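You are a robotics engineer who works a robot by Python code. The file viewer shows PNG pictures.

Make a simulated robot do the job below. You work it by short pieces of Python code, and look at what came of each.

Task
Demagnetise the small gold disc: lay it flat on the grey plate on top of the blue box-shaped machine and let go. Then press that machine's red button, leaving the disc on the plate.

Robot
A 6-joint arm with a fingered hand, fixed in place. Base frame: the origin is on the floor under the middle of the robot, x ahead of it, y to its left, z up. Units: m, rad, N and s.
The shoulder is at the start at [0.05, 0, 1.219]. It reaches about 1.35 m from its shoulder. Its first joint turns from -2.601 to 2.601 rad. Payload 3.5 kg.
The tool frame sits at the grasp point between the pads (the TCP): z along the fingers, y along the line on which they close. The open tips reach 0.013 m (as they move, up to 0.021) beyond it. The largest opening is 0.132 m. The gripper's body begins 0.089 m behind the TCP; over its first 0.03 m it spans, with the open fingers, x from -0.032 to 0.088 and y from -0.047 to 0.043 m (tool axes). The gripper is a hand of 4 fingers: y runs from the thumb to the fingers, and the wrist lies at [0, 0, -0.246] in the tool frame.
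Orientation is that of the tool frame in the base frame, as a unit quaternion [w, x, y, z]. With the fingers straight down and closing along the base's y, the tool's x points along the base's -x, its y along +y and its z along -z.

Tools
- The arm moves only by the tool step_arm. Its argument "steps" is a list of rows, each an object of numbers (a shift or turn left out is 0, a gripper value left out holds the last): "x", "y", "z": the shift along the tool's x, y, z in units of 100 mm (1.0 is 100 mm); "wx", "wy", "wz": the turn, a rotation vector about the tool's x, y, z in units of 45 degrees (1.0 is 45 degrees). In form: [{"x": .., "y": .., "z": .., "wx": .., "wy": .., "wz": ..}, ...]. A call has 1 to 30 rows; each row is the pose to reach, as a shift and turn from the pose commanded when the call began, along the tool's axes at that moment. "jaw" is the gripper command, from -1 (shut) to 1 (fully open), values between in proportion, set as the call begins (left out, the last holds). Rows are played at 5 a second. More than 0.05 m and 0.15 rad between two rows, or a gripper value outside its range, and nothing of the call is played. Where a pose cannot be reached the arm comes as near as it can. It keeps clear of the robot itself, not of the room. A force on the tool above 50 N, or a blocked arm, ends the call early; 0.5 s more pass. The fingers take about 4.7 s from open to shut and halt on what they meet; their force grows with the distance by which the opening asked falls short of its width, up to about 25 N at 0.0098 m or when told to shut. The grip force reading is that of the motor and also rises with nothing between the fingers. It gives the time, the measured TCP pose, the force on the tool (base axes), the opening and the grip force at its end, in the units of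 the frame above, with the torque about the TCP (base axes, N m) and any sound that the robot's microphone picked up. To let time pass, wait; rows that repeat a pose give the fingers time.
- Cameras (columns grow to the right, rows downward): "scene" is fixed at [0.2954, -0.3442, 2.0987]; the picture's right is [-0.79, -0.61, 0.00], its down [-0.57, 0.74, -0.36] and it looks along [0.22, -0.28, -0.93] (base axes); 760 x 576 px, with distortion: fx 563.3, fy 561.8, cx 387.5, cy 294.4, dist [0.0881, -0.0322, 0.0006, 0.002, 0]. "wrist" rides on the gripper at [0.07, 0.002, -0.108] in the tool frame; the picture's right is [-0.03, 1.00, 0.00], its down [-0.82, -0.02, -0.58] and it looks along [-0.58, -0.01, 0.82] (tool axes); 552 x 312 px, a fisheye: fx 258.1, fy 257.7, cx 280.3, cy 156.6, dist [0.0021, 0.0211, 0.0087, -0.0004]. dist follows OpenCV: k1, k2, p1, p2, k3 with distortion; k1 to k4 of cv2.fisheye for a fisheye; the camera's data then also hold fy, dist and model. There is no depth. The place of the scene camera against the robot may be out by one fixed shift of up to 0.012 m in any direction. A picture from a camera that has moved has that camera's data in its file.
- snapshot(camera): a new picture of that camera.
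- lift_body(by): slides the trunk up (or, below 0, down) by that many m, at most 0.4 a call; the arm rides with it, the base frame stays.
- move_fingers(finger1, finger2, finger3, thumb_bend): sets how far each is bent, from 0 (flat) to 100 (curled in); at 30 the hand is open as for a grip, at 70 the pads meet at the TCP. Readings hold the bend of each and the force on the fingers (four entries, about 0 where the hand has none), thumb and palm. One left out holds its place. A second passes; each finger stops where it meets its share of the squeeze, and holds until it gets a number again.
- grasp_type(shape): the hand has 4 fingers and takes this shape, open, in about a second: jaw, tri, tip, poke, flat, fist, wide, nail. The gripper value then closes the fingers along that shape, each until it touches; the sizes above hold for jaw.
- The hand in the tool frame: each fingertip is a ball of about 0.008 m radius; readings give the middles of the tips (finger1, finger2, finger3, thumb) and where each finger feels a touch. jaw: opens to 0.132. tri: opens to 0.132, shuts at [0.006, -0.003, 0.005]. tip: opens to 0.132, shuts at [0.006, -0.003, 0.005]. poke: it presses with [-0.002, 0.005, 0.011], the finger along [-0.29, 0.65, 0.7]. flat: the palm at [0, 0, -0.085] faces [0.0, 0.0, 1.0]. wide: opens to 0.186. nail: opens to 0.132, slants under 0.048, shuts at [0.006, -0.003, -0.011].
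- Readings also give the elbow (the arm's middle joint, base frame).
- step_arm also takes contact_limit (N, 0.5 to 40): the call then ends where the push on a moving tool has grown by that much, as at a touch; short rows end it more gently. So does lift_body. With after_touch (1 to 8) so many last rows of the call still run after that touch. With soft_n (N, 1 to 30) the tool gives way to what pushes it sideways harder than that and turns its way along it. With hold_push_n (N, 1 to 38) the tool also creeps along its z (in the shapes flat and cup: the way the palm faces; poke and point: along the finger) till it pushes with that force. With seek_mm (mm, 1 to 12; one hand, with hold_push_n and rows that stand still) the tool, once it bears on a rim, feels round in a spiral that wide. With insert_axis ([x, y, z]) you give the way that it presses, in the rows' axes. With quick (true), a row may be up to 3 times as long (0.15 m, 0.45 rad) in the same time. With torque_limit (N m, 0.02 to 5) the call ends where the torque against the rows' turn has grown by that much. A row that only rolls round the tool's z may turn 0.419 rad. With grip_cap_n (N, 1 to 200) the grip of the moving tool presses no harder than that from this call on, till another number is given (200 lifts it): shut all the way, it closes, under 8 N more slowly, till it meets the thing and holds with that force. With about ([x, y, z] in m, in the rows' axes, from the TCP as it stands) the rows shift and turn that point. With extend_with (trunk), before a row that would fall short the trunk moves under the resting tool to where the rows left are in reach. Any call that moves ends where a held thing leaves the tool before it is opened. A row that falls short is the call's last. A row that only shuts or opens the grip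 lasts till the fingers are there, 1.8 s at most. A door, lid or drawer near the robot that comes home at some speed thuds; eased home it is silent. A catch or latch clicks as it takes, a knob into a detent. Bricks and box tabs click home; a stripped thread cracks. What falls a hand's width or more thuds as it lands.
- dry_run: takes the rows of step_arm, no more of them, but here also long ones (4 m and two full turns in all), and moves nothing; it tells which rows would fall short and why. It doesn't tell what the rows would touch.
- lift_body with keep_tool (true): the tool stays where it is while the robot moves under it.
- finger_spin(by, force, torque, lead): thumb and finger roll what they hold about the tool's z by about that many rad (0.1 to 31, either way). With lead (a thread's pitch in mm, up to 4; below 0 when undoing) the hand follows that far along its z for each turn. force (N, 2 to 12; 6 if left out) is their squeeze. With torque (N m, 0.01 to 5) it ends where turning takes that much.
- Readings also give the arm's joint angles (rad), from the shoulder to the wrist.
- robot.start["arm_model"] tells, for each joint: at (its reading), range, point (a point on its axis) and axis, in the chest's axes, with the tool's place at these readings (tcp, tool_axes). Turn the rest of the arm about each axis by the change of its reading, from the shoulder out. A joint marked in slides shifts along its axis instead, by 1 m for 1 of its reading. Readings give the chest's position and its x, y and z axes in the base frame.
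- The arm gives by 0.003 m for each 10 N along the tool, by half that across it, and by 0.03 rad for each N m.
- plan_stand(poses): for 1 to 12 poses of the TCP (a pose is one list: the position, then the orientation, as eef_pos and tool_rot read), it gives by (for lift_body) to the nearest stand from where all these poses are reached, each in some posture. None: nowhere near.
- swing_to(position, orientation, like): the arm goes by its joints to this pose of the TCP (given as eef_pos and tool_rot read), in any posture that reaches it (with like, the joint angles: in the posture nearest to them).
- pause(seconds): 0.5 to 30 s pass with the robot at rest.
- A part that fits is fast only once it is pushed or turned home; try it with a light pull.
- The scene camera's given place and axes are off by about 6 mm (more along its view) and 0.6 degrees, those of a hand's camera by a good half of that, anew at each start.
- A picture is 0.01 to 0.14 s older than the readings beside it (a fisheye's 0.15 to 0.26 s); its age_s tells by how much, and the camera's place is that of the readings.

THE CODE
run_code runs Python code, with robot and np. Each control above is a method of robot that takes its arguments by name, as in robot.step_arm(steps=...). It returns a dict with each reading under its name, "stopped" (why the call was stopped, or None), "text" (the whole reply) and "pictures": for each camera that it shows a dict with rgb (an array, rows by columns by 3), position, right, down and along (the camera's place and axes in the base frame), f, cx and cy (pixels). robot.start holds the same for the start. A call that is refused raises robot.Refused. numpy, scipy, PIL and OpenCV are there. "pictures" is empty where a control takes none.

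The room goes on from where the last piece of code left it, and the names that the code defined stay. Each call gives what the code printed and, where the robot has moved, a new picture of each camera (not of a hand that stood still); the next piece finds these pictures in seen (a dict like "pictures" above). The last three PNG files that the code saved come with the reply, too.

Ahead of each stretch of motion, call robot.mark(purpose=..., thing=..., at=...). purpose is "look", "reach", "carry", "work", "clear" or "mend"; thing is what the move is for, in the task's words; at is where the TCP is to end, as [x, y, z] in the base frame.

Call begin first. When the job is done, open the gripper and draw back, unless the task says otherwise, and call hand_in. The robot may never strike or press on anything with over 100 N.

Request:
begin()

```text
The code runs in /workdir/runs/start0.
time: 0.0
eef_pos: [0.9455, -0.1914, 0.9719]
tool_rot: [0.0, 0.0, 1.0, 0.0]
force: [0.4, -0.5, -0.6]
wrist_torque: [-0.03, 0.0, 0.01]
finger_gap: 0.132
finger_force: 0.1
shape: jaw
bend: [30.0, 30.0, 30.0, 30.0]
finger forces: [0.1, 0.0, 0.1, 0.1, 0.0, 0.1]
fingertips: [[0.0178, 0.0744, 0.0043], [-0.0177, 0.0742, 0.0049], [-0.018, -0.0747, 0.0042], [0.0184, -0.0741, 0.0053]]
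joint angles: [0.209, 0.0, 0.194, 0.241, 0.0, -1.571, -1.78]
elbow: [0.848, -0.1709, 1.2195]
trunk travel left (down, up): [-0.884, 0.086]
chest position: [0.0012, 0.0006, 1.2188]
chest axes: [[1.0, 0.0, 0.0], [0.0, 1.0, 0.0], [0.0, 0.0, 1.0]]
at 0 s; pictures: scene, wrist
```

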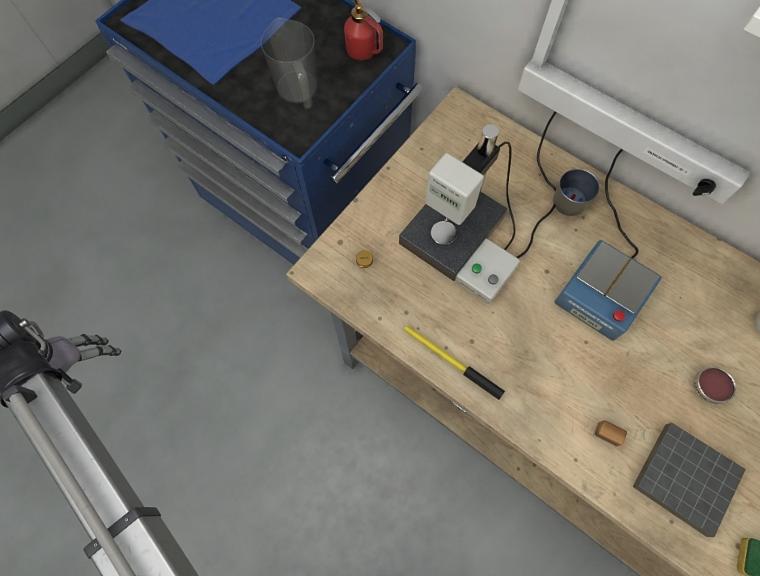

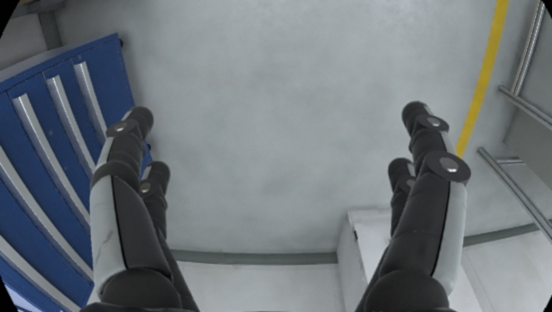

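```python
import numpy as np, cv2
from PIL import Image
s=robot.start
for k,v in s.items():
    if k!='pictures': print(k, v)
for c,p in s['pictures'].items():
    print(c,{k:v for k,v in p.items() if k!='rgb'})
im=s['pictures']['scene']['rgb']
def crop(im,x0,y0,x1,y1,k,name):
    Image.fromarray(im[y0:y1,x0:x1]).resize(((x1-x0)*k,(y1-y0)*k),Image.BICUBIC).save(name)
crop(im,330,225,400,295,12,'a.png')
crop(im,540,225,680,355,7,'b.png')
crop(im,270,70,760,576,2,'c.png')
```

```text
stopped None
text time: 0.0
eef_pos: [0.9455, -0.1914, 0.9719]
tool_rot: [0.0, 0.0, 1.0, 0.0]
force: [0.4, -0.5, -0.6]
wrist_torque: [-0.03, 0.0, 0.01]
finger_gap: 0.132
finger_force: 0.1
shape: jaw
bend: [30.0, 30.0, 30.0, 30.0]
finger forces: [0.1, 0.0, 0.1, 0.1, 0.0, 0.1]
fingertips: [[0.0178, 0.0744, 0.0043], [-0.0177, 0.0742, 0.0049], [-0.018, -0.0747, 0.0042], [0.0184, -0.0741, 0.0053]]
joint angles: [0.209, 0.0, 0.194, 0.241, 0.0, -1.571, -1.78]
elbow: [0.848, -0.1709, 1.2195]
trunk travel left (down, up): [-0.884, 0.086]
chest position: [0.0012, 0.0006, 1.2188]
chest axes: [[1.0, 0.0, 0.0], [0.0, 1.0, 0.0], [0.0, 0.0, 1.0]]
time 0.0
eef_pos [0.9455, -0.1914, 0.9719]
tool_rot [0.0, 0.0, 1.0, 0.0]
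force [0.4, -0.5, -0.6]
wrist_torque [-0.03, 0.0, 0.01]
finger_gap 0.132
finger_force 0.1
shape jaw
bend [30.0, 30.0, 30.0, 30.0]
finger forces [0.1, 0.0, 0.1, 0.1, 0.0, 0.1]
fingertips [[0.0178, 0.0744, 0.0043], [-0.0177, 0.0742, 0.0049], [-0.018, -0.0747, 0.0042], [0.0184, -0.0741, 0.0053]]
joint angles [0.209, 0.0, 0.194, 0.241, 0.0, -1.571, -1.78]
elbow [0.848, -0.1709, 1.2195]
trunk travel left (down, up) [-0.884, 0.086]
chest position [0.0012, 0.0006, 1.2188]
chest axes [[1.0, 0.0, 0.0], [0.0, 1.0, 0.0], [0.0, 0.0, 1.0]]
arm_model {'at': [0.21014, 0.0, 0.19443, 0.24086, -0.00017, -1.5708, -1.78093], 'range': [[-2.56563, 2.56563], [0.0, 0.0], [0.0, 0.31416], [0.0, 0.31416], [-2.86234, 2.86234], [-2.00713, 2.00713], [-3.00197, 3.00197]], 'point': [[0.05, 0.0, -0.11], [0.05, 0.0, 0.0], [0.5923, -0.1157, 0.0], [0.8474, -0.1701, 0.0], [0.8474, -0.1701, 0.0], [0.9452, -0.1909, 0.0], [0.9452, -0.1909, -0.065]], 'axis': [[0.0, 0.0, -1.0], [0.0, 0.0, 0.0], [0.978, -0.2086, 0.0], [0.978, -0.2086, 0.0], [0.978, -0.2086, 0.0], [-0.2086, -0.978, 0.0001], [-0.0001, -0.0001, -1.0]], 'slides': [False, False, True, True, False, False, False], 'tcp': [0.9452, -0.191, -0.2463], 'tool_axes': [[-1.0, 0.0, 0.0001], [0.0, 1.0, -0.0001], [-0.0001, -0.0001, -1.0]]}
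scene {'position': array([ 0.2954, -0.3442,  2.0987]), 'right': array([-0.7893, -0.6139,  0.    ]), 'down': array([-0.5728,  0.7364, -0.3601]), 'along': array([ 0.2211, -0.2842, -0.9329]), 'f': 563.3, 'cx': 387.5, 'cy': 294.4, 'fy': 561.8, 'dist': array([ 0.0881, -0.0322,  0.0006,  0.002 ,  0.    ]), 'model': 'radial', 'age_s': 0.025}
wrist {'position': array([ 0.8762, -0.1899,  1.0812]), 'right': array([ 2.540e-02,  9.997e-01, -9.000e-04]), 'down': array([ 0.8165, -0.0203,  0.5771]), 'along': array([ 0.5769, -0.0153, -0.8167]), 'f': 258.1, 'cx': 280.3, 'cy': 156.6, 'fy': 257.7, 'dist': array([ 0.0021,  0.0211,  0.0087, -0.0004]), 'model': 'fisheye', 'age_s': 0.246}
at 0 s; pictures: a.png, b.png, c.png
```

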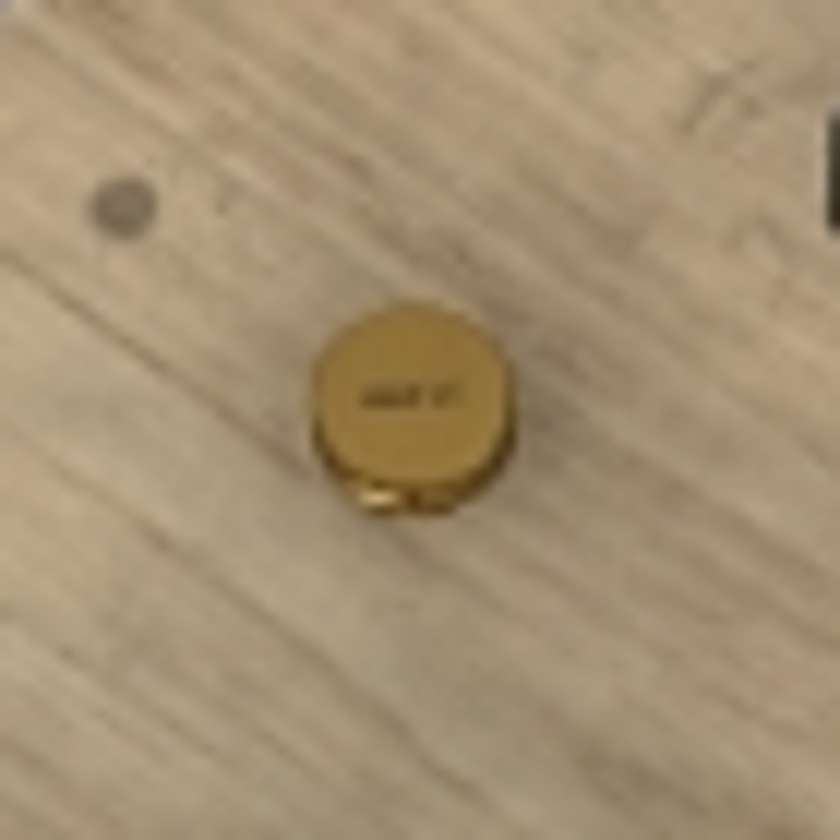

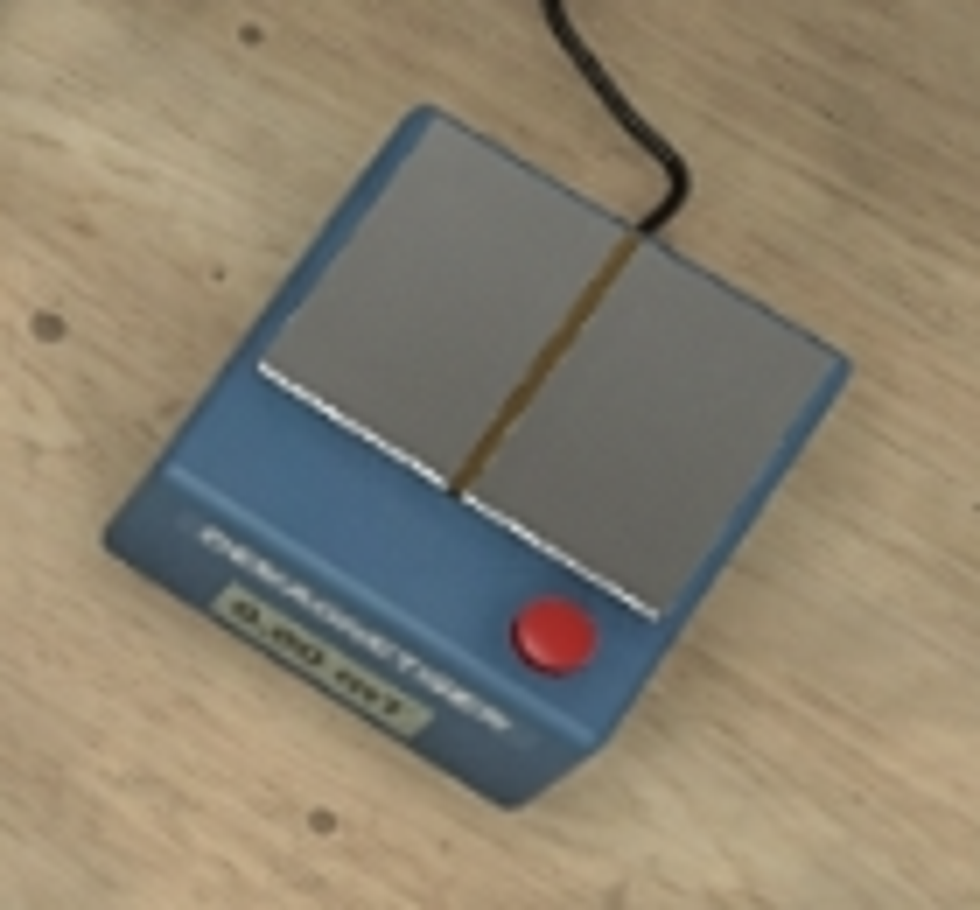

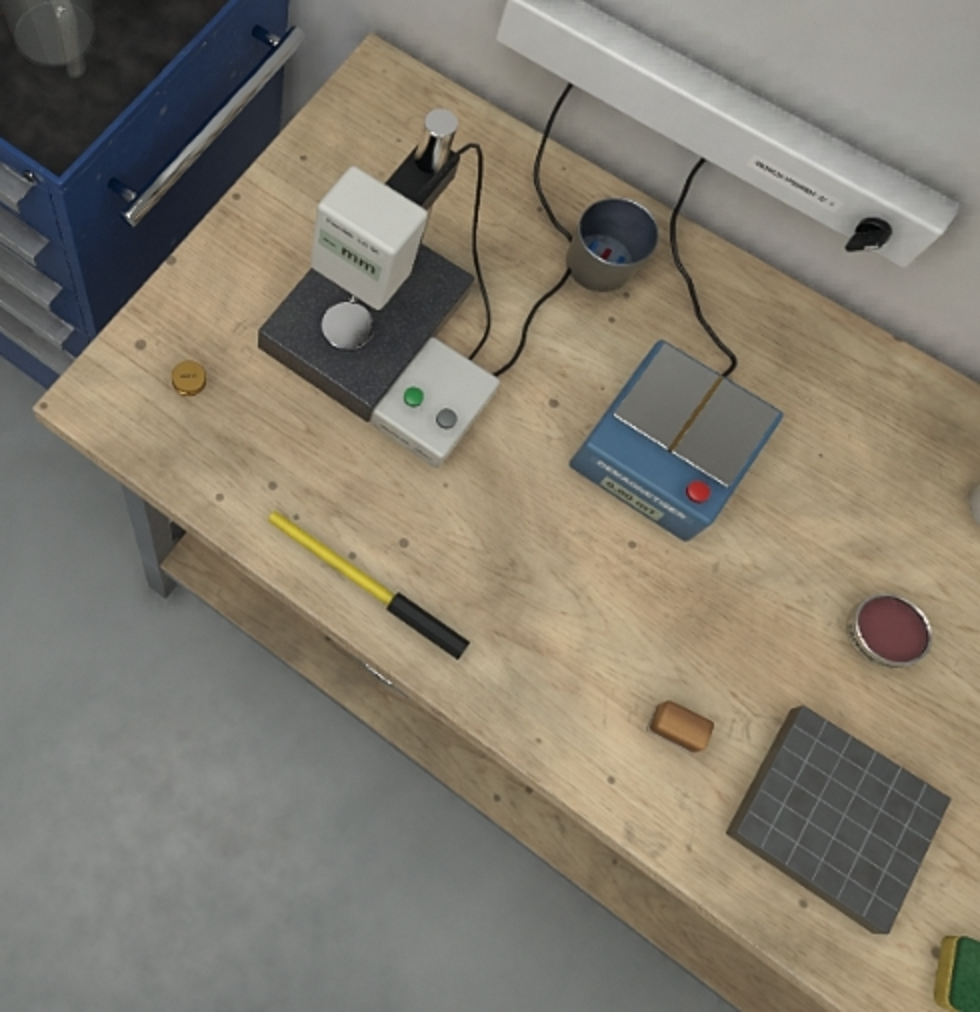

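```python
from scipy.spatial.transform import Rotation as R
def ray(p,u,v):
    K=np.array([[p['f'],0,p['cx']],[0,p['fy'],p['cy']],[0,0,1.]])
    pt=np.array([[[u,v]]],float)
    if p['model']=='fisheye':
        q=cv2.fisheye.undistortPoints(pt,K,np.array(p['dist'],float))[0,0]
    else:
        q=cv2.undistortPoints(pt,K,np.array(p['dist'],float))[0,0]
    d=q[0]*np.array(p['right'])+q[1]*np.array(p['down'])+np.array(p['along'])
    return np.array(p['position']),d/np.linalg.norm(d)
def atz(p,u,v,z):
    o,d=ray(p,u,v); return o+d*(z-o[2])/d[2]
def proj(p,X):
    X=np.atleast_2d(np.array(X,float))-np.array(p['position'])
    C=np.stack([X@np.array(p['right']),X@np.array(p['down']),X@np.array(p['along'])],1)
    K=np.array([[p['f'],0,p['cx']],[0,p['fy'],p['cy']],[0,0,1.]])
    if p['model']=='fisheye':
        return cv2.fisheye.projectPoints(C[None],np.zeros(3),np.zeros(3),K,np.array(p['dist'],float))[0][0]
    return cv2.projectPoints(C,np.zeros(3),np.zeros(3),K,np.array(p['dist'],float))[0][:,0]
np.set_printoptions(precision=4,suppress=True)
S=s['pictures']['scene']; W0=s['pictures']['wrist']
print('leg floor',atz(S,352,369,0),atz(S,343,361,0))
for z in (0.7,0.75,0.8,0.85,0.9,0.95):
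    print(z,'corner',atz(S,287,274,z),'far corner',atz(S,456,87,z),'disc',atz(S,364,258,z),'edge',atz(S,700,570,z),'mach',atz(S,554.5,302,z),atz(S,613,340,z))
print(proj(S,[s['eef_pos']]))
crop(im,270,240,430,400,6,'a.png')
crop(im,0,280,160,440,6,'b.png')
crop(W0['rgb'],0,0,200,160,5,'c.png')
```

```text
leg floor [ 0.7125 -0.6608  0.    ] [ 0.7592 -0.6639  0.    ]
0.7 corner [ 0.8769 -0.6507  0.7   ] far corner [ 0.8808 -1.4372  0.7   ] disc [ 0.7431 -0.8152  0.7   ] edge [-0.3005 -0.6789  0.7   ] mach [ 0.2679 -1.0225  0.7   ] [ 0.0981 -1.0239  0.7   ]
0.75 corner [ 0.8561 -0.6397  0.75  ] far corner [ 0.8598 -1.3982  0.75  ] disc [ 0.7271 -0.7984  0.75  ] edge [-0.2792 -0.667   0.75  ] mach [ 0.2689 -0.9982  0.75  ] [ 0.1051 -0.9996  0.75  ]
0.8 corner [ 0.8354 -0.6288  0.8   ] far corner [ 0.8389 -1.3591  0.8   ] disc [ 0.7111 -0.7815  0.8   ] edge [-0.2579 -0.655   0.8   ] mach [ 0.2699 -0.974   0.8   ] [ 0.1122 -0.9753  0.8   ]
0.85 corner [ 0.8146 -0.6178  0.85  ] far corner [ 0.818 -1.32   0.85 ] disc [ 0.6951 -0.7647  0.85  ] edge [-0.2366 -0.643   0.85  ] mach [ 0.2709 -0.9497  0.85  ] [ 0.1192 -0.951   0.85  ]
0.9 corner [ 0.7938 -0.6069  0.9   ] far corner [ 0.7971 -1.2809  0.9   ] disc [ 0.6791 -0.7479  0.9   ] edge [-0.2153 -0.6311  0.9   ] mach [ 0.2718 -0.9255  0.9   ] [ 0.1263 -0.9267  0.9   ]
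0.95 corner [ 0.773  -0.5959  0.95  ] far corner [ 0.7761 -1.2419  0.95  ] disc [ 0.6631 -0.731   0.95  ] edge [-0.194  -0.6191  0.95  ] mach [ 0.2728 -0.9012  0.95  ] [ 0.1333 -0.9024  0.95  ]
[[ 84.6499 367.1897]]
at 0 s; pictures: a.png, b.png, c.png
```

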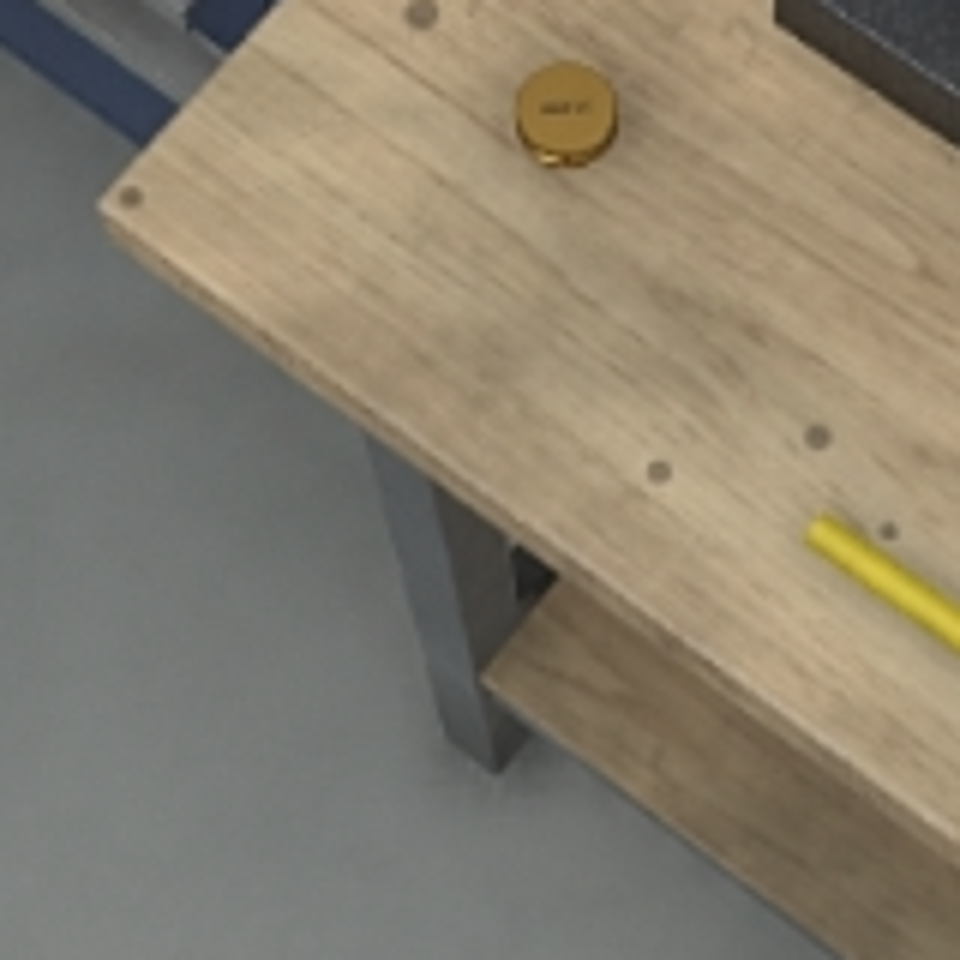

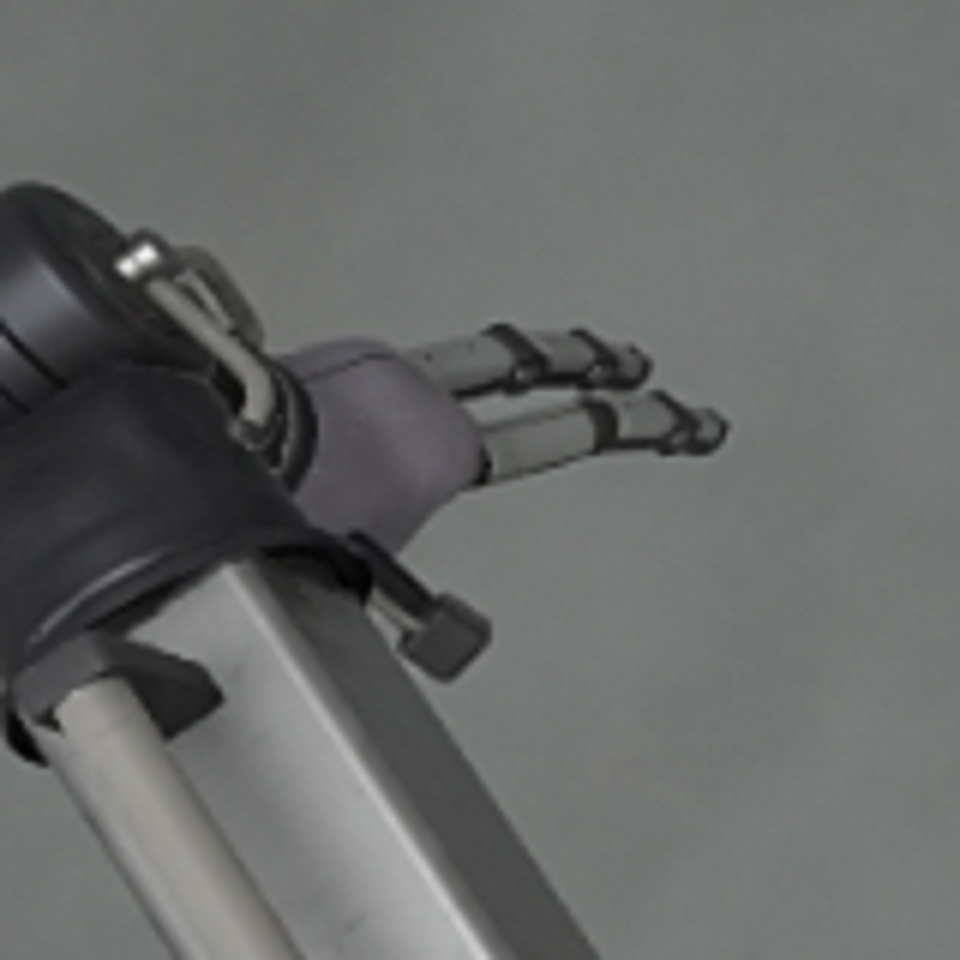

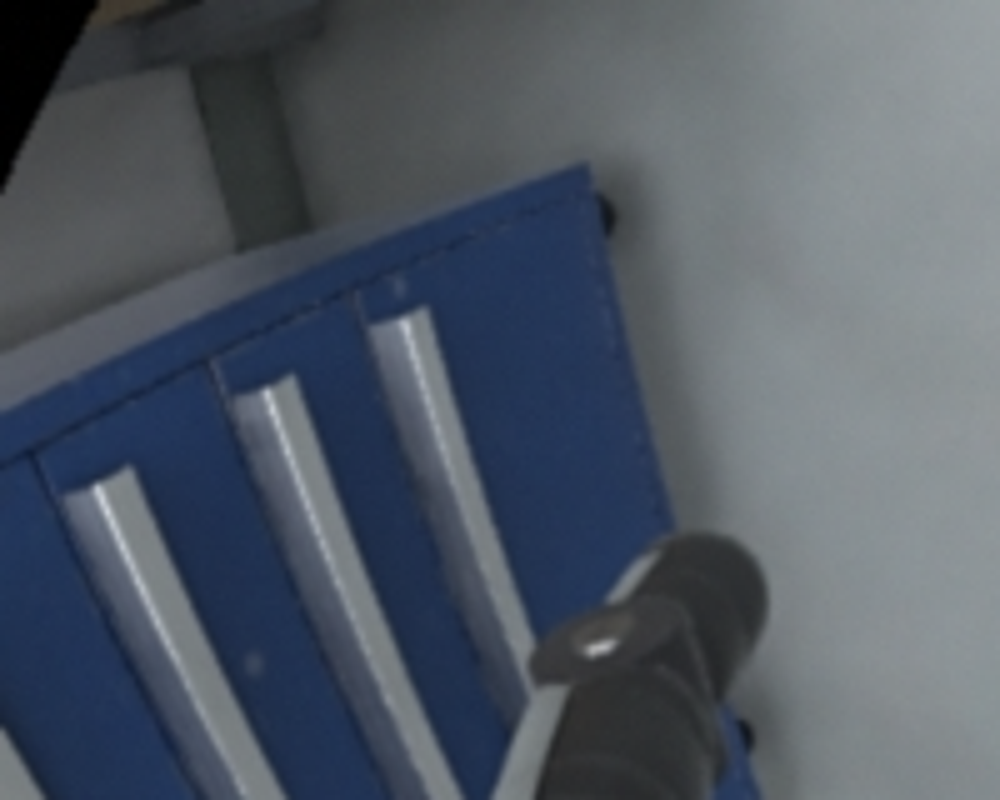

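```python
print('wall foot',atz(S,0,141,0),atz(S,100,62,0))
zt=0.87
for n,(u,v,z) in dict(gb1=(400,236,zt+.04),gb2=(455,272,zt+.04),gb3=(506,209,zt+.04),anvil=(443,232,zt+.05),headFL=(429,172,zt+.2),headFR=(465,197,zt+.2),box=(489,296,zt+.04),
   plate=(618,277,zt+.07),button=(619,315.5,zt+.075),cup=(578,186,zt+.1),cab=(301,162,.95),handle=(335,178,.87),rodL=(406,329,zt+.01),rodR=(502,394,zt+.01)).items():
    X=atz(S,u,v,z); print(n,X,'r',np.hypot(X[0]-.05,X[1]),'ang',np.degrees(np.arctan2(X[1],X[0]-.05)))
# machine height from its front right vertical edge
B=atz(S,540+512/7,225+808/7,zt)
for h in (.04,.05,.06,.07,.08): print(h,(proj(S,B+[0,0,h])-[540,225])*7)
def Rq(q): return R.from_quat([q[1],q[2],q[3],q[0]])
def qR(r): q=r.as_quat(); return [q[3],q[0],q[1],q[2]]
R0=Rq([0,0,1,0])
def down(yaw): return R.from_euler('z',yaw,degrees=True)*R0
cmd=dict(p=np.array(s['eef_pos']),r=R0)
def rows(poses,p0=None,r0=None):
    p0=cmd['p'] if p0 is None else p0; r0=cmd['r'] if r0 is None else r0
    out=[]
    for p,r in poses:
        d=r0.inv().apply(np.array(p)-p0)*10; w=(r0.inv()*r).as_rotvec()/(np.pi/4)
        out.append(dict(x=float(d[0]),y=float(d[1]),z=float(d[2]),wx=float(w[0]),wy=float(w[1]),wz=float(w[2])))
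    return out
for P in ([0.69,-0.76,0.97],[0.69,-0.76,0.885],[0.69,-0.76,1.03],[0.18,-1.02,1.0]):
    print(P, robot.dry_run(steps=rows([(P,down(-45))]))['text'])
```

```text
wall foot [ 2.5466 -0.5191  0.    ] [ 2.5438 -1.0778  0.    ]
gb1 [ 0.6447 -0.841   0.91  ] r 1.030016489748754 ang -54.73726374907546
gb2 [ 0.4889 -0.8449  0.91  ] r 0.952104500688711 ang -62.55046593065566
gb3 [ 0.4886 -1.0528  0.91  ] r 1.1405278622898116 ang -67.38557278375244
anvil [ 0.5687 -0.9067  0.92  ] r 1.0445683499052176 ang -60.228834259309465
headFL [ 0.6414 -0.9326  1.07  ] r 1.1042995651105296 ang -57.61641544335977
headFR [ 0.5458 -0.9294  1.07  ] r 1.0533695152995926 ang -61.921707154245425
box [ 0.3944 -0.8435  0.91  ] r 0.9111552085352909 ang -67.78842389529426
plate [ 0.1957 -1.0405  0.94  ] r 1.0506900613147028 ang -82.02680659502892
button [ 0.15   -0.9603  0.945 ] r 0.9655369558209692 ang -84.05635288551117
cup [ 0.3829 -1.1658  0.97  ] r 1.2124398005541384 ang -74.06125607461108
cab [ 0.9398 -0.8356  0.95  ] r 1.2205933020776254 ang -43.201046743246565
handle [ 0.886  -0.8868  0.87  ] r 1.2187697573942162 ang -46.68831744486343
rodL [ 0.4995 -0.6747  0.88  ] r 0.8107401933096661 ang -56.3283671591953
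rodR [ 0.2478 -0.6848  0.88  ] r 0.7127790942833269 ang -73.88613041195603
0.04 [[560.3282 771.6371]]
0.05 [[572.9611 762.1653]]
0.06 [[585.7951 752.546 ]]
0.07 [[598.8349 742.7756]]
0.08 [[612.0857 732.8506]]
[0.69, -0.76, 0.97] every row is in reach
fingertips at the last pose, as now bent (base frame): [[0.729, -0.694, 0.966], [0.755, -0.72, 0.966], [0.65, -0.825, 0.966], [0.625, -0.799, 0.966]]
[0.69, -0.76, 0.885] would fall short: row 1 (row 1: the arm can't take that pose from this posture; short by 0.618 m and 0.785 rad; no clear posture reaches the last pose from here; with extend_with the robot looks for a place from which the rows are in reach)
fingertips at the last pose, as now bent (base frame): [[0.729, -0.695, 0.881], [0.755, -0.72, 0.881], [0.65, -0.825, 0.881], [0.625, -0.799, 0.881]]
[0.69, -0.76, 1.03] would fall short: row 1 (row 1: the arm can't take that pose from this posture; short by 0.613 m and 0.768 rad; no clear posture reaches the last pose from here; with extend_with the robot looks for a place from which the rows are in reach)
fingertips at the last pose, as now bent (base frame): [[0.729, -0.694, 1.026], [0.755, -0.72, 1.026], [0.65, -0.825, 1.026], [0.625, -0.799, 1.026]]
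[0.18, -1.02, 1.0] would fall short: row 1 (row 1: the arm can't take that pose from this posture; short by 1.067 m and 0.733 rad; no clear posture reaches the last pose from here; with extend_with the robot looks for a place from which the rows are in reach)
fingertips at the last pose, as now bent (base frame): [[0.219, -0.954, 0.996], [0.245, -0.98, 0.996], [0.14, -1.085, 0.996], [0.115, -1.059, 0.996]]
at 0 s; pictures: scene, wrist
```

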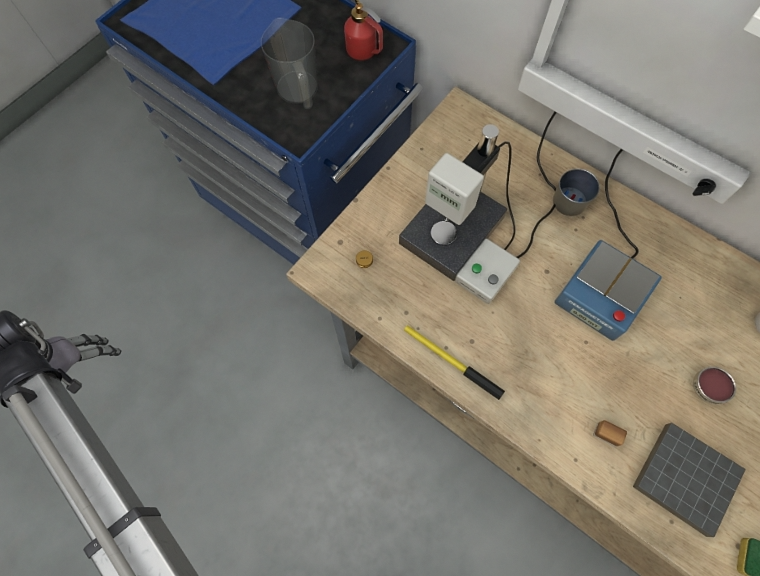

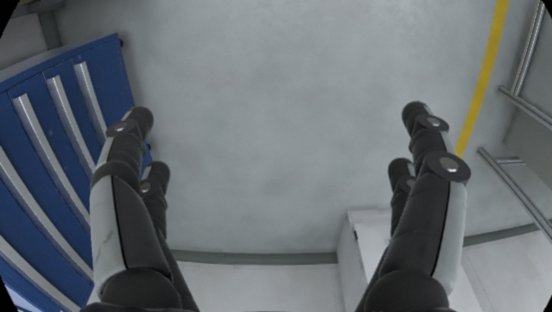

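```python
for dz in (-.08,-.06,-.05,-.04,-.03,-.02,-.01,.01,.02,.03,.04,.05):
    print(dz, robot.dry_run(steps=rows([(cmd['p']+[0,0,dz],R0)]))['text'].split('\n')[0])
print(robot.dry_run(steps=rows([(cmd['p']+[0,0,-.01*i],R0) for i in range(1,12)]))['text'])
for P in ([0.69,-0.76,0.885],[0.19,-1.04,0.96],[0.19,-1.04,1.02]):
    print(robot.plan_stand(poses=[P+qR(down(-60))]))
```

```text
-0.08 would fall short: row 1 (row 1: the arm can't take that pose from this posture; short by 0.079 m and 0.0 rad; no clear posture reaches the last pose from here; with extend_with the robot looks for a place from which the rows are in reach)
-0.06 would fall short: row 1 (row 1: the arm can't take that pose from this posture; short by 0.06 m and 0.0 rad; no clear posture reaches the last pose from here; with extend_with the robot looks for a place from which the rows are in reach)
-0.05 would fall short: row 1 (row 1: the arm can't take that pose from this posture; short by 0.049 m and 0.0 rad; the last pose is in reach with the trunk moved by -0.05 m; with extend_with the robot looks for a place from which the rows are in reach)
-0.04 would fall short: row 1 (row 1: the arm can't take that pose from this posture; short by 0.039 m and 0.0 rad; no clear posture reaches the last pose from here; with extend_with the robot looks for a place from which the rows are in reach)
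-0.03 would fall short: row 1 (row 1: the arm can't take that pose from this posture; short by 0.03 m and 0.0 rad; no clear posture reaches the last pose from here; with extend_with the robot looks for a place from which the rows are in reach)
-0.02 would fall short: row 1 (row 1: the arm can't take that pose from this posture; short by 0.02 m and 0.0 rad; no clear posture reaches the last pose from here; with extend_with the robot looks for a place from which the rows are in reach)
-0.01 would fall short: row 1 (row 1: the arm can't take that pose from this posture; short by 0.01 m and 0.0 rad; no clear posture reaches the last pose from here; with extend_with the robot looks for a place from which the rows are in reach)
0.01 would fall short: row 1 (row 1: the arm can't take that pose from this posture; short by 0.01 m and 0.0 rad; no clear posture reaches the last pose from here; with extend_with the robot looks for a place from which the rows are in reach)
0.02 would fall short: row 1 (row 1: the arm can't take that pose from this posture; short by 0.02 m and 0.0 rad; no clear posture reaches the last pose from here; with extend_with the robot looks for a place from which the rows are in reach)
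0.03 would fall short: row 1 (row 1: the arm can't take that pose from this posture; short by 0.03 m and 0.0 rad; no clear posture reaches the last pose from here; with extend_with the robot looks for a place from which the rows are in reach)
0.04 would fall short: row 1 (row 1: the arm can't take that pose from this posture; short by 0.041 m and 0.0 rad; no clear posture reaches the last pose from here; with extend_with the robot looks for a place from which the rows are in reach)
0.05 would fall short: row 1 (row 1: the arm can't take that pose from this posture; short by 0.051 m and 0.0 rad; the last pose is in reach with the trunk moved by 0.05 m; with extend_with the robot looks for a place from which the rows are in reach)
would fall short: row 1, 2, 3, 4, 5, 6, 7, 8, 9, 10, 11 (row 1: the arm can't take that pose from this posture; short by 0.01 m and 0.0 rad; no clear posture reaches the last pose from here; with extend_with the robot looks for a place from which the rows are in reach)
fingertips at the last pose, as now bent (base frame): [[0.927, -0.117, 0.858], [0.963, -0.117, 0.858], [0.963, -0.265, 0.858], [0.927, -0.265, 0.858]]
{'stopped': None, 'text': 'by: None', 'by': None, 'pictures': {}}
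{'stopped': None, 'text': 'by: None', 'by': None, 'pictures': {}}
{'stopped': None, 'text': 'by: None', 'by': None, 'pictures': {}}
at 0 s; pictures: scene, wrist
```

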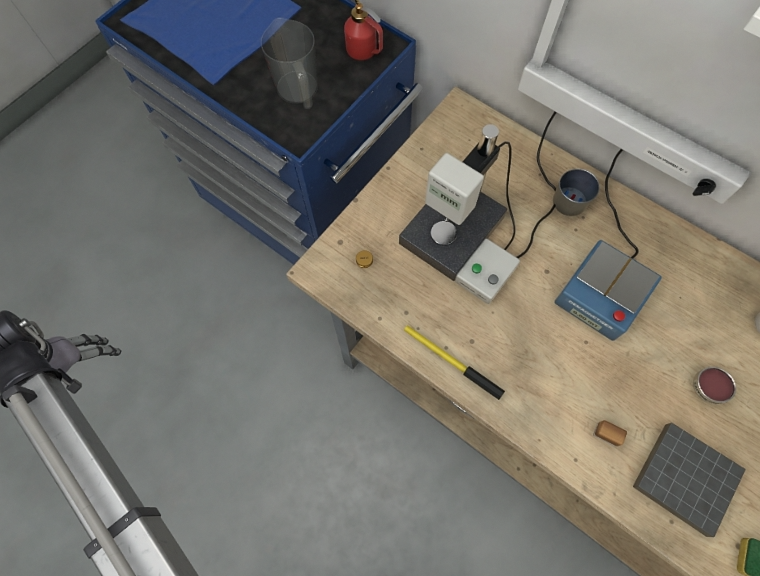

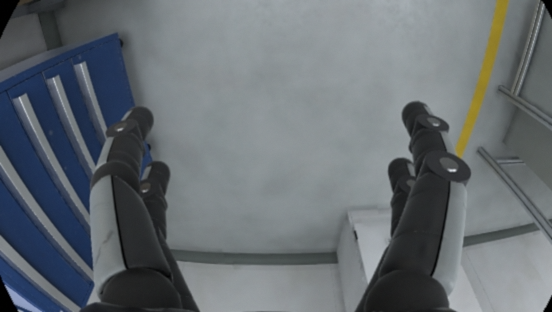

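```python
from scipy.spatial.transform import Slerp
from scipy.interpolate import CubicSpline
def profile(L,vmax=0.045,nmin=3):
    n=nmin
    while True:
        w=np.ones(n); k=min(3,n//2)
        for i in range(k): w[i]=w[-1-i]=(i+.6)/(k+.6)
        w/=w.sum()
        if w.max()*L<=vmax: return np.cumsum(w)
        n+=1
def line(p1,r1,vmax=0.045,nmin=3):
    p0,r0=cmd['p'],cmd['r']; p1=np.array(p1,float)
    L=max(np.linalg.norm(p1-p0),(r0.inv()*r1).magnitude()/0.14*vmax)
    sl=Slerp([0,1],R.concatenate([r0,r1]))
    return [(p0+(p1-p0)*t,sl(min(t,1))) for t in profile(L,vmax,nmin)]
def play(poses,**kw):
    res=robot.step_arm(steps=rows(poses),**kw)
    if res['stopped'] is None:
        cmd['p']=np.array(poses[-1][0]); cmd['r']=poses[-1][1]
    else:
        cmd['p']=np.array(res['eef_pos']); cmd['r']=Rq(res['tool_rot'])
    print(res['text']); return res
def jaw(g): return float(-1+2*g/0.132)
P=[0.715,-0.69,cmd['p'][2]]
ps=line(P,down(-41))
print(len(ps),robot.dry_run(steps=rows(ps))['text'])
robot.mark(purpose='reach',thing='small gold disc',at=[0.686,-0.755,0.89])
r1=play(ps,jaw=jaw(0.066))
```

```text
16 every row is in reach
fingertips at the last pose, as now bent (base frame): [[0.75, -0.622, 0.968], [0.777, -0.646, 0.968], [0.68, -0.757, 0.968], [0.652, -0.734, 0.968]]
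time: 3.7
eef_pos: [0.715, -0.6879, 0.972]
tool_rot: [0.001, 0.351, 0.936, 0.002]
force: [0.3, 0.4, -0.1]
wrist_torque: [0.01, 0.02, -0.01]
finger_gap: 0.0657
finger_force: 0.0
shape: jaw
bend: [50.0, 50.0, 50.0, 50.0]
finger forces: [0.0, 0.0, 0.0, 0.0, 0.0, 0.1]
fingertips: [[0.0184, 0.0401, 0.0052], [-0.0182, 0.0408, 0.0046], [-0.018, -0.0398, 0.0056], [0.0183, -0.0414, 0.0049]]
joint angles: [0.803, 0.0, 0.218, 0.258, 0.003, -1.571, -1.656]
elbow: [0.6455, -0.615, 1.2158]
joints allow a turn about the tool's z of: [4.538, -1.222]
trunk travel left (down, up): [-0.884, 0.086]
chest position: [0.0012, 0.0005, 1.2188]
chest axes: [[1.0, -0.0001, 0.0], [0.0001, 1.0, 0.0001], [0.0, -0.0001, 1.0]]
at 4 s; pictures: scene, wrist
```

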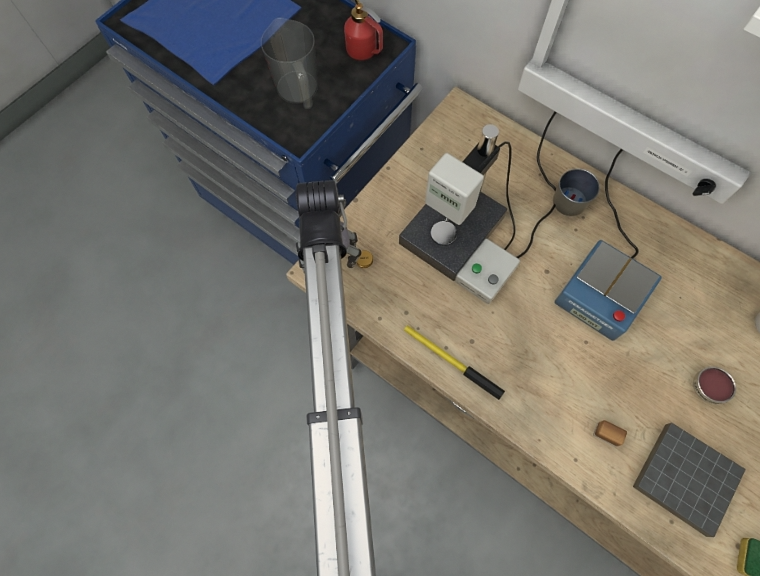

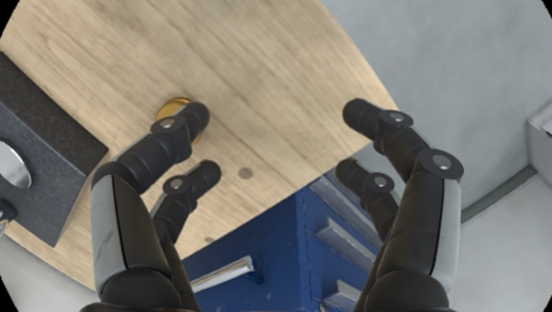

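```python
sn=robot.snapshot(camera='wrist'); W1=sn['pictures']['wrist']; print(sn['text'])
print({k:v for k,v in W1.items() if k!='rgb'})
def tri(obs):
    A=np.zeros((3,3));b=np.zeros(3);rs=[]
    for p,u,v in obs:
        o,d=ray(p,u,v);M=np.eye(3)-np.outer(d,d);A+=M;b+=M@o;rs.append((o,M))
    X=np.linalg.solve(A,b);return X,[round(float(np.linalg.norm(M@(X-o))),4) for o,M in rs]
print(tri([(S,339.8,241.8),(W1,245,173)]))
print(tri([(S,355.5,200),(W1,208,239)]))
print(tri([(S,364,257.5),(W1,180,120)]))
def ortho(p,x0,x1,y0,y1,z,res=0.0005):
    xs=np.arange(x1,x0,-res); ys=np.arange(y0,y1,res)
    X,Y=np.meshgrid(xs,ys); uv=proj(p,np.stack([X.ravel(),Y.ravel(),np.full(X.size,z)],1)).astype(np.float32)
    return cv2.remap(p['rgb'],uv[:,0].reshape(X.shape),uv[:,1].reshape(X.shape),cv2.INTER_CUBIC)
Image.fromarray(np.hstack([ortho(S,.52,.84,-.92,-.58,.87),ortho(W1,.52,.84,-.92,-.58,.87)])).save('a.png')
crop(W1['rgb'],130,70,290,260,6,'b.png')
```

```text
taken
{'position': array([ 0.6641, -0.6409,  1.0804]), 'right': array([0.6759, 0.737 , 0.0038]), 'down': array([ 0.6006, -0.5538,  0.5768]), 'along': array([ 0.4272, -0.3876, -0.8169]), 'f': 258.1, 'cx': 280.3, 'cy': 156.6, 'fy': 257.7, 'dist': array([ 0.0021,  0.0211,  0.0087, -0.0004]), 'model': 'fisheye', 'age_s': 0.231}
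(array([ 0.7303, -0.7303,  0.9471]), [0.0024, 0.0024])
(array([ 0.7814, -0.8499,  0.9171]), [0.004, 0.004])
(array([ 0.6722, -0.7403,  0.9296]), [0.0021, 0.0021])
at 4 s; pictures: a.png, b.png
```

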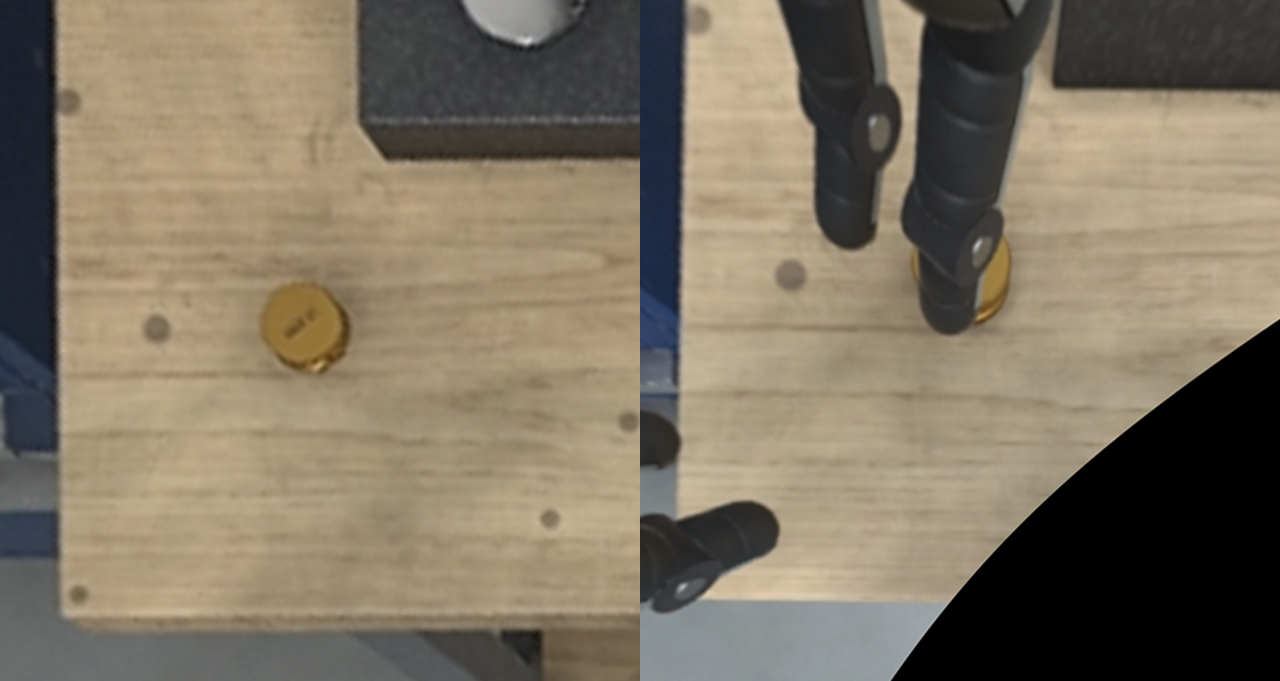

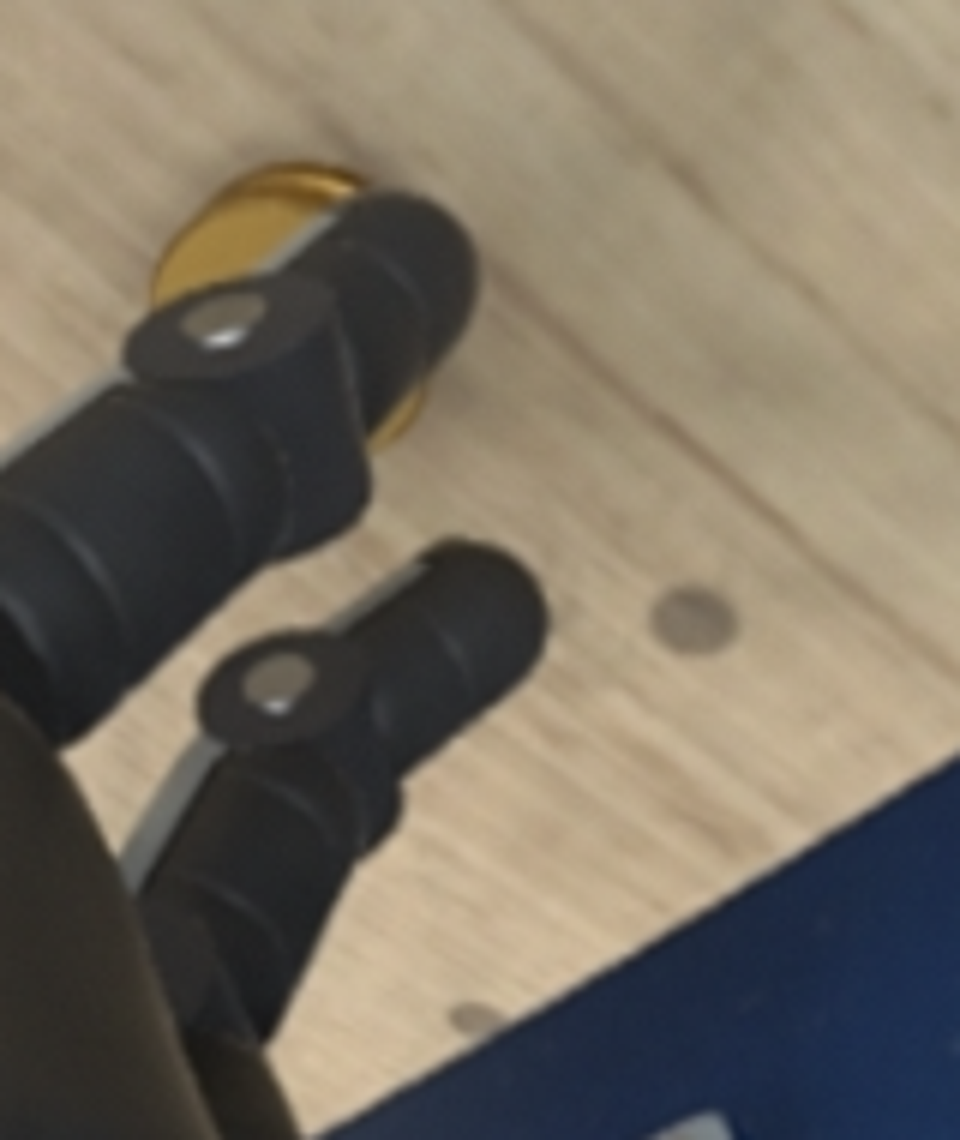

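```python
from scipy.optimize import least_squares
def circ(P):
    f=lambda c:np.hypot(P[:,0]-c[0],P[:,1]-c[1])-c[2]
    r=least_squares(f,[P[:,0].mean(),P[:,1].mean(),.02]);return r.x,np.abs(r.fun).max()
pts=[(155,300),(165,260),(190,228),(230,203),(280,195),(310,203),(425,395),(405,430),(375,452)]
for z in (.905,.912,.92):
    P=np.array([atz(W1,130+u/6-.5,70+v/6-.5,z) for u,v in pts]);print(z,circ(P),atz(S,364,257.4,z))
Image.fromarray(np.hstack([ortho(S,.52,.84,-.92,-.58,.899),ortho(W1,.52,.84,-.92,-.58,.899)])).save('a.png')
def tipsW(r): return np.array(r['eef_pos'])+Rq(r['tool_rot']).apply(np.array(r['fingertips']))
print(proj(W1,tipsW(r1)), proj(S,tipsW(r1)))
im=cv2.resize(W1['rgb'],None,fx=3,fy=3,interpolation=cv2.INTER_CUBIC)
for X in tipsW(r1):
    u,v=proj(W1,X)[0]; rr=.008/np.linalg.norm(X-W1['position'])*258*3
    cv2.circle(im,(int((u+.5)*3),int((v+.5)*3)),int(rr),(255,0,0),1)
Image.fromarray(im).save('b.png')
for n,(u,v,z) in dict(gb1=(400,236,.94),anvil=(443,232,.95),headFL=(429,172,1.1),headFR=(465,197,1.1),headFL2=(429,172,1.15),headFR2=(465,197,1.15),hbFL=(426,203,1.02),hbFR=(459,223,1.02)).items():
    X=atz(S,u,v,z); print(n,X,'r',np.hypot(X[0]-.05,X[1]))
```

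```text
0.905 (array([ 0.6772, -0.764 ,  0.0205]), np.float64(0.0003213398019153435)) [ 0.6784 -0.7474  0.905 ]
0.912 (array([ 0.6767, -0.7591,  0.0196]), np.float64(0.00030851552284654957)) [ 0.6762 -0.745   0.912 ]
0.92 (array([ 0.6761, -0.7535,  0.0187]), np.float64(0.00029385920388677947)) [ 0.6736 -0.7423  0.92  ]
[[359.4655 106.4309]
 [352.0754 166.2811]
 [210.4335 167.6542]
 [195.0206 110.7382]] [[316.3795 266.2572]
 [313.5954 251.3884]
 [349.55   245.5187]
 [353.0079 259.8035]]
gb1 [ 0.6358 -0.8285  0.94  ] r 1.0146897473233323
anvil [ 0.5617 -0.8924  0.95  ] r 1.0286883479585822
headFL [ 0.6314 -0.9154  1.1   ] r 1.0844048583767276
headFR [ 0.5385 -0.9123  1.1   ] r 1.0348762552538755
headFL2 [ 0.6145 -0.8868  1.15  ] r 1.051247972860786
headFR2 [ 0.5263 -0.8839  1.15  ] r 1.004059848247079
hbFL [ 0.6165 -0.8937  1.02  ] r 1.0581438417958544
hbFR [ 0.5311 -0.8975  1.02  ] r 1.0183496994879784
at 4 s; pictures: a.png, b.png
```

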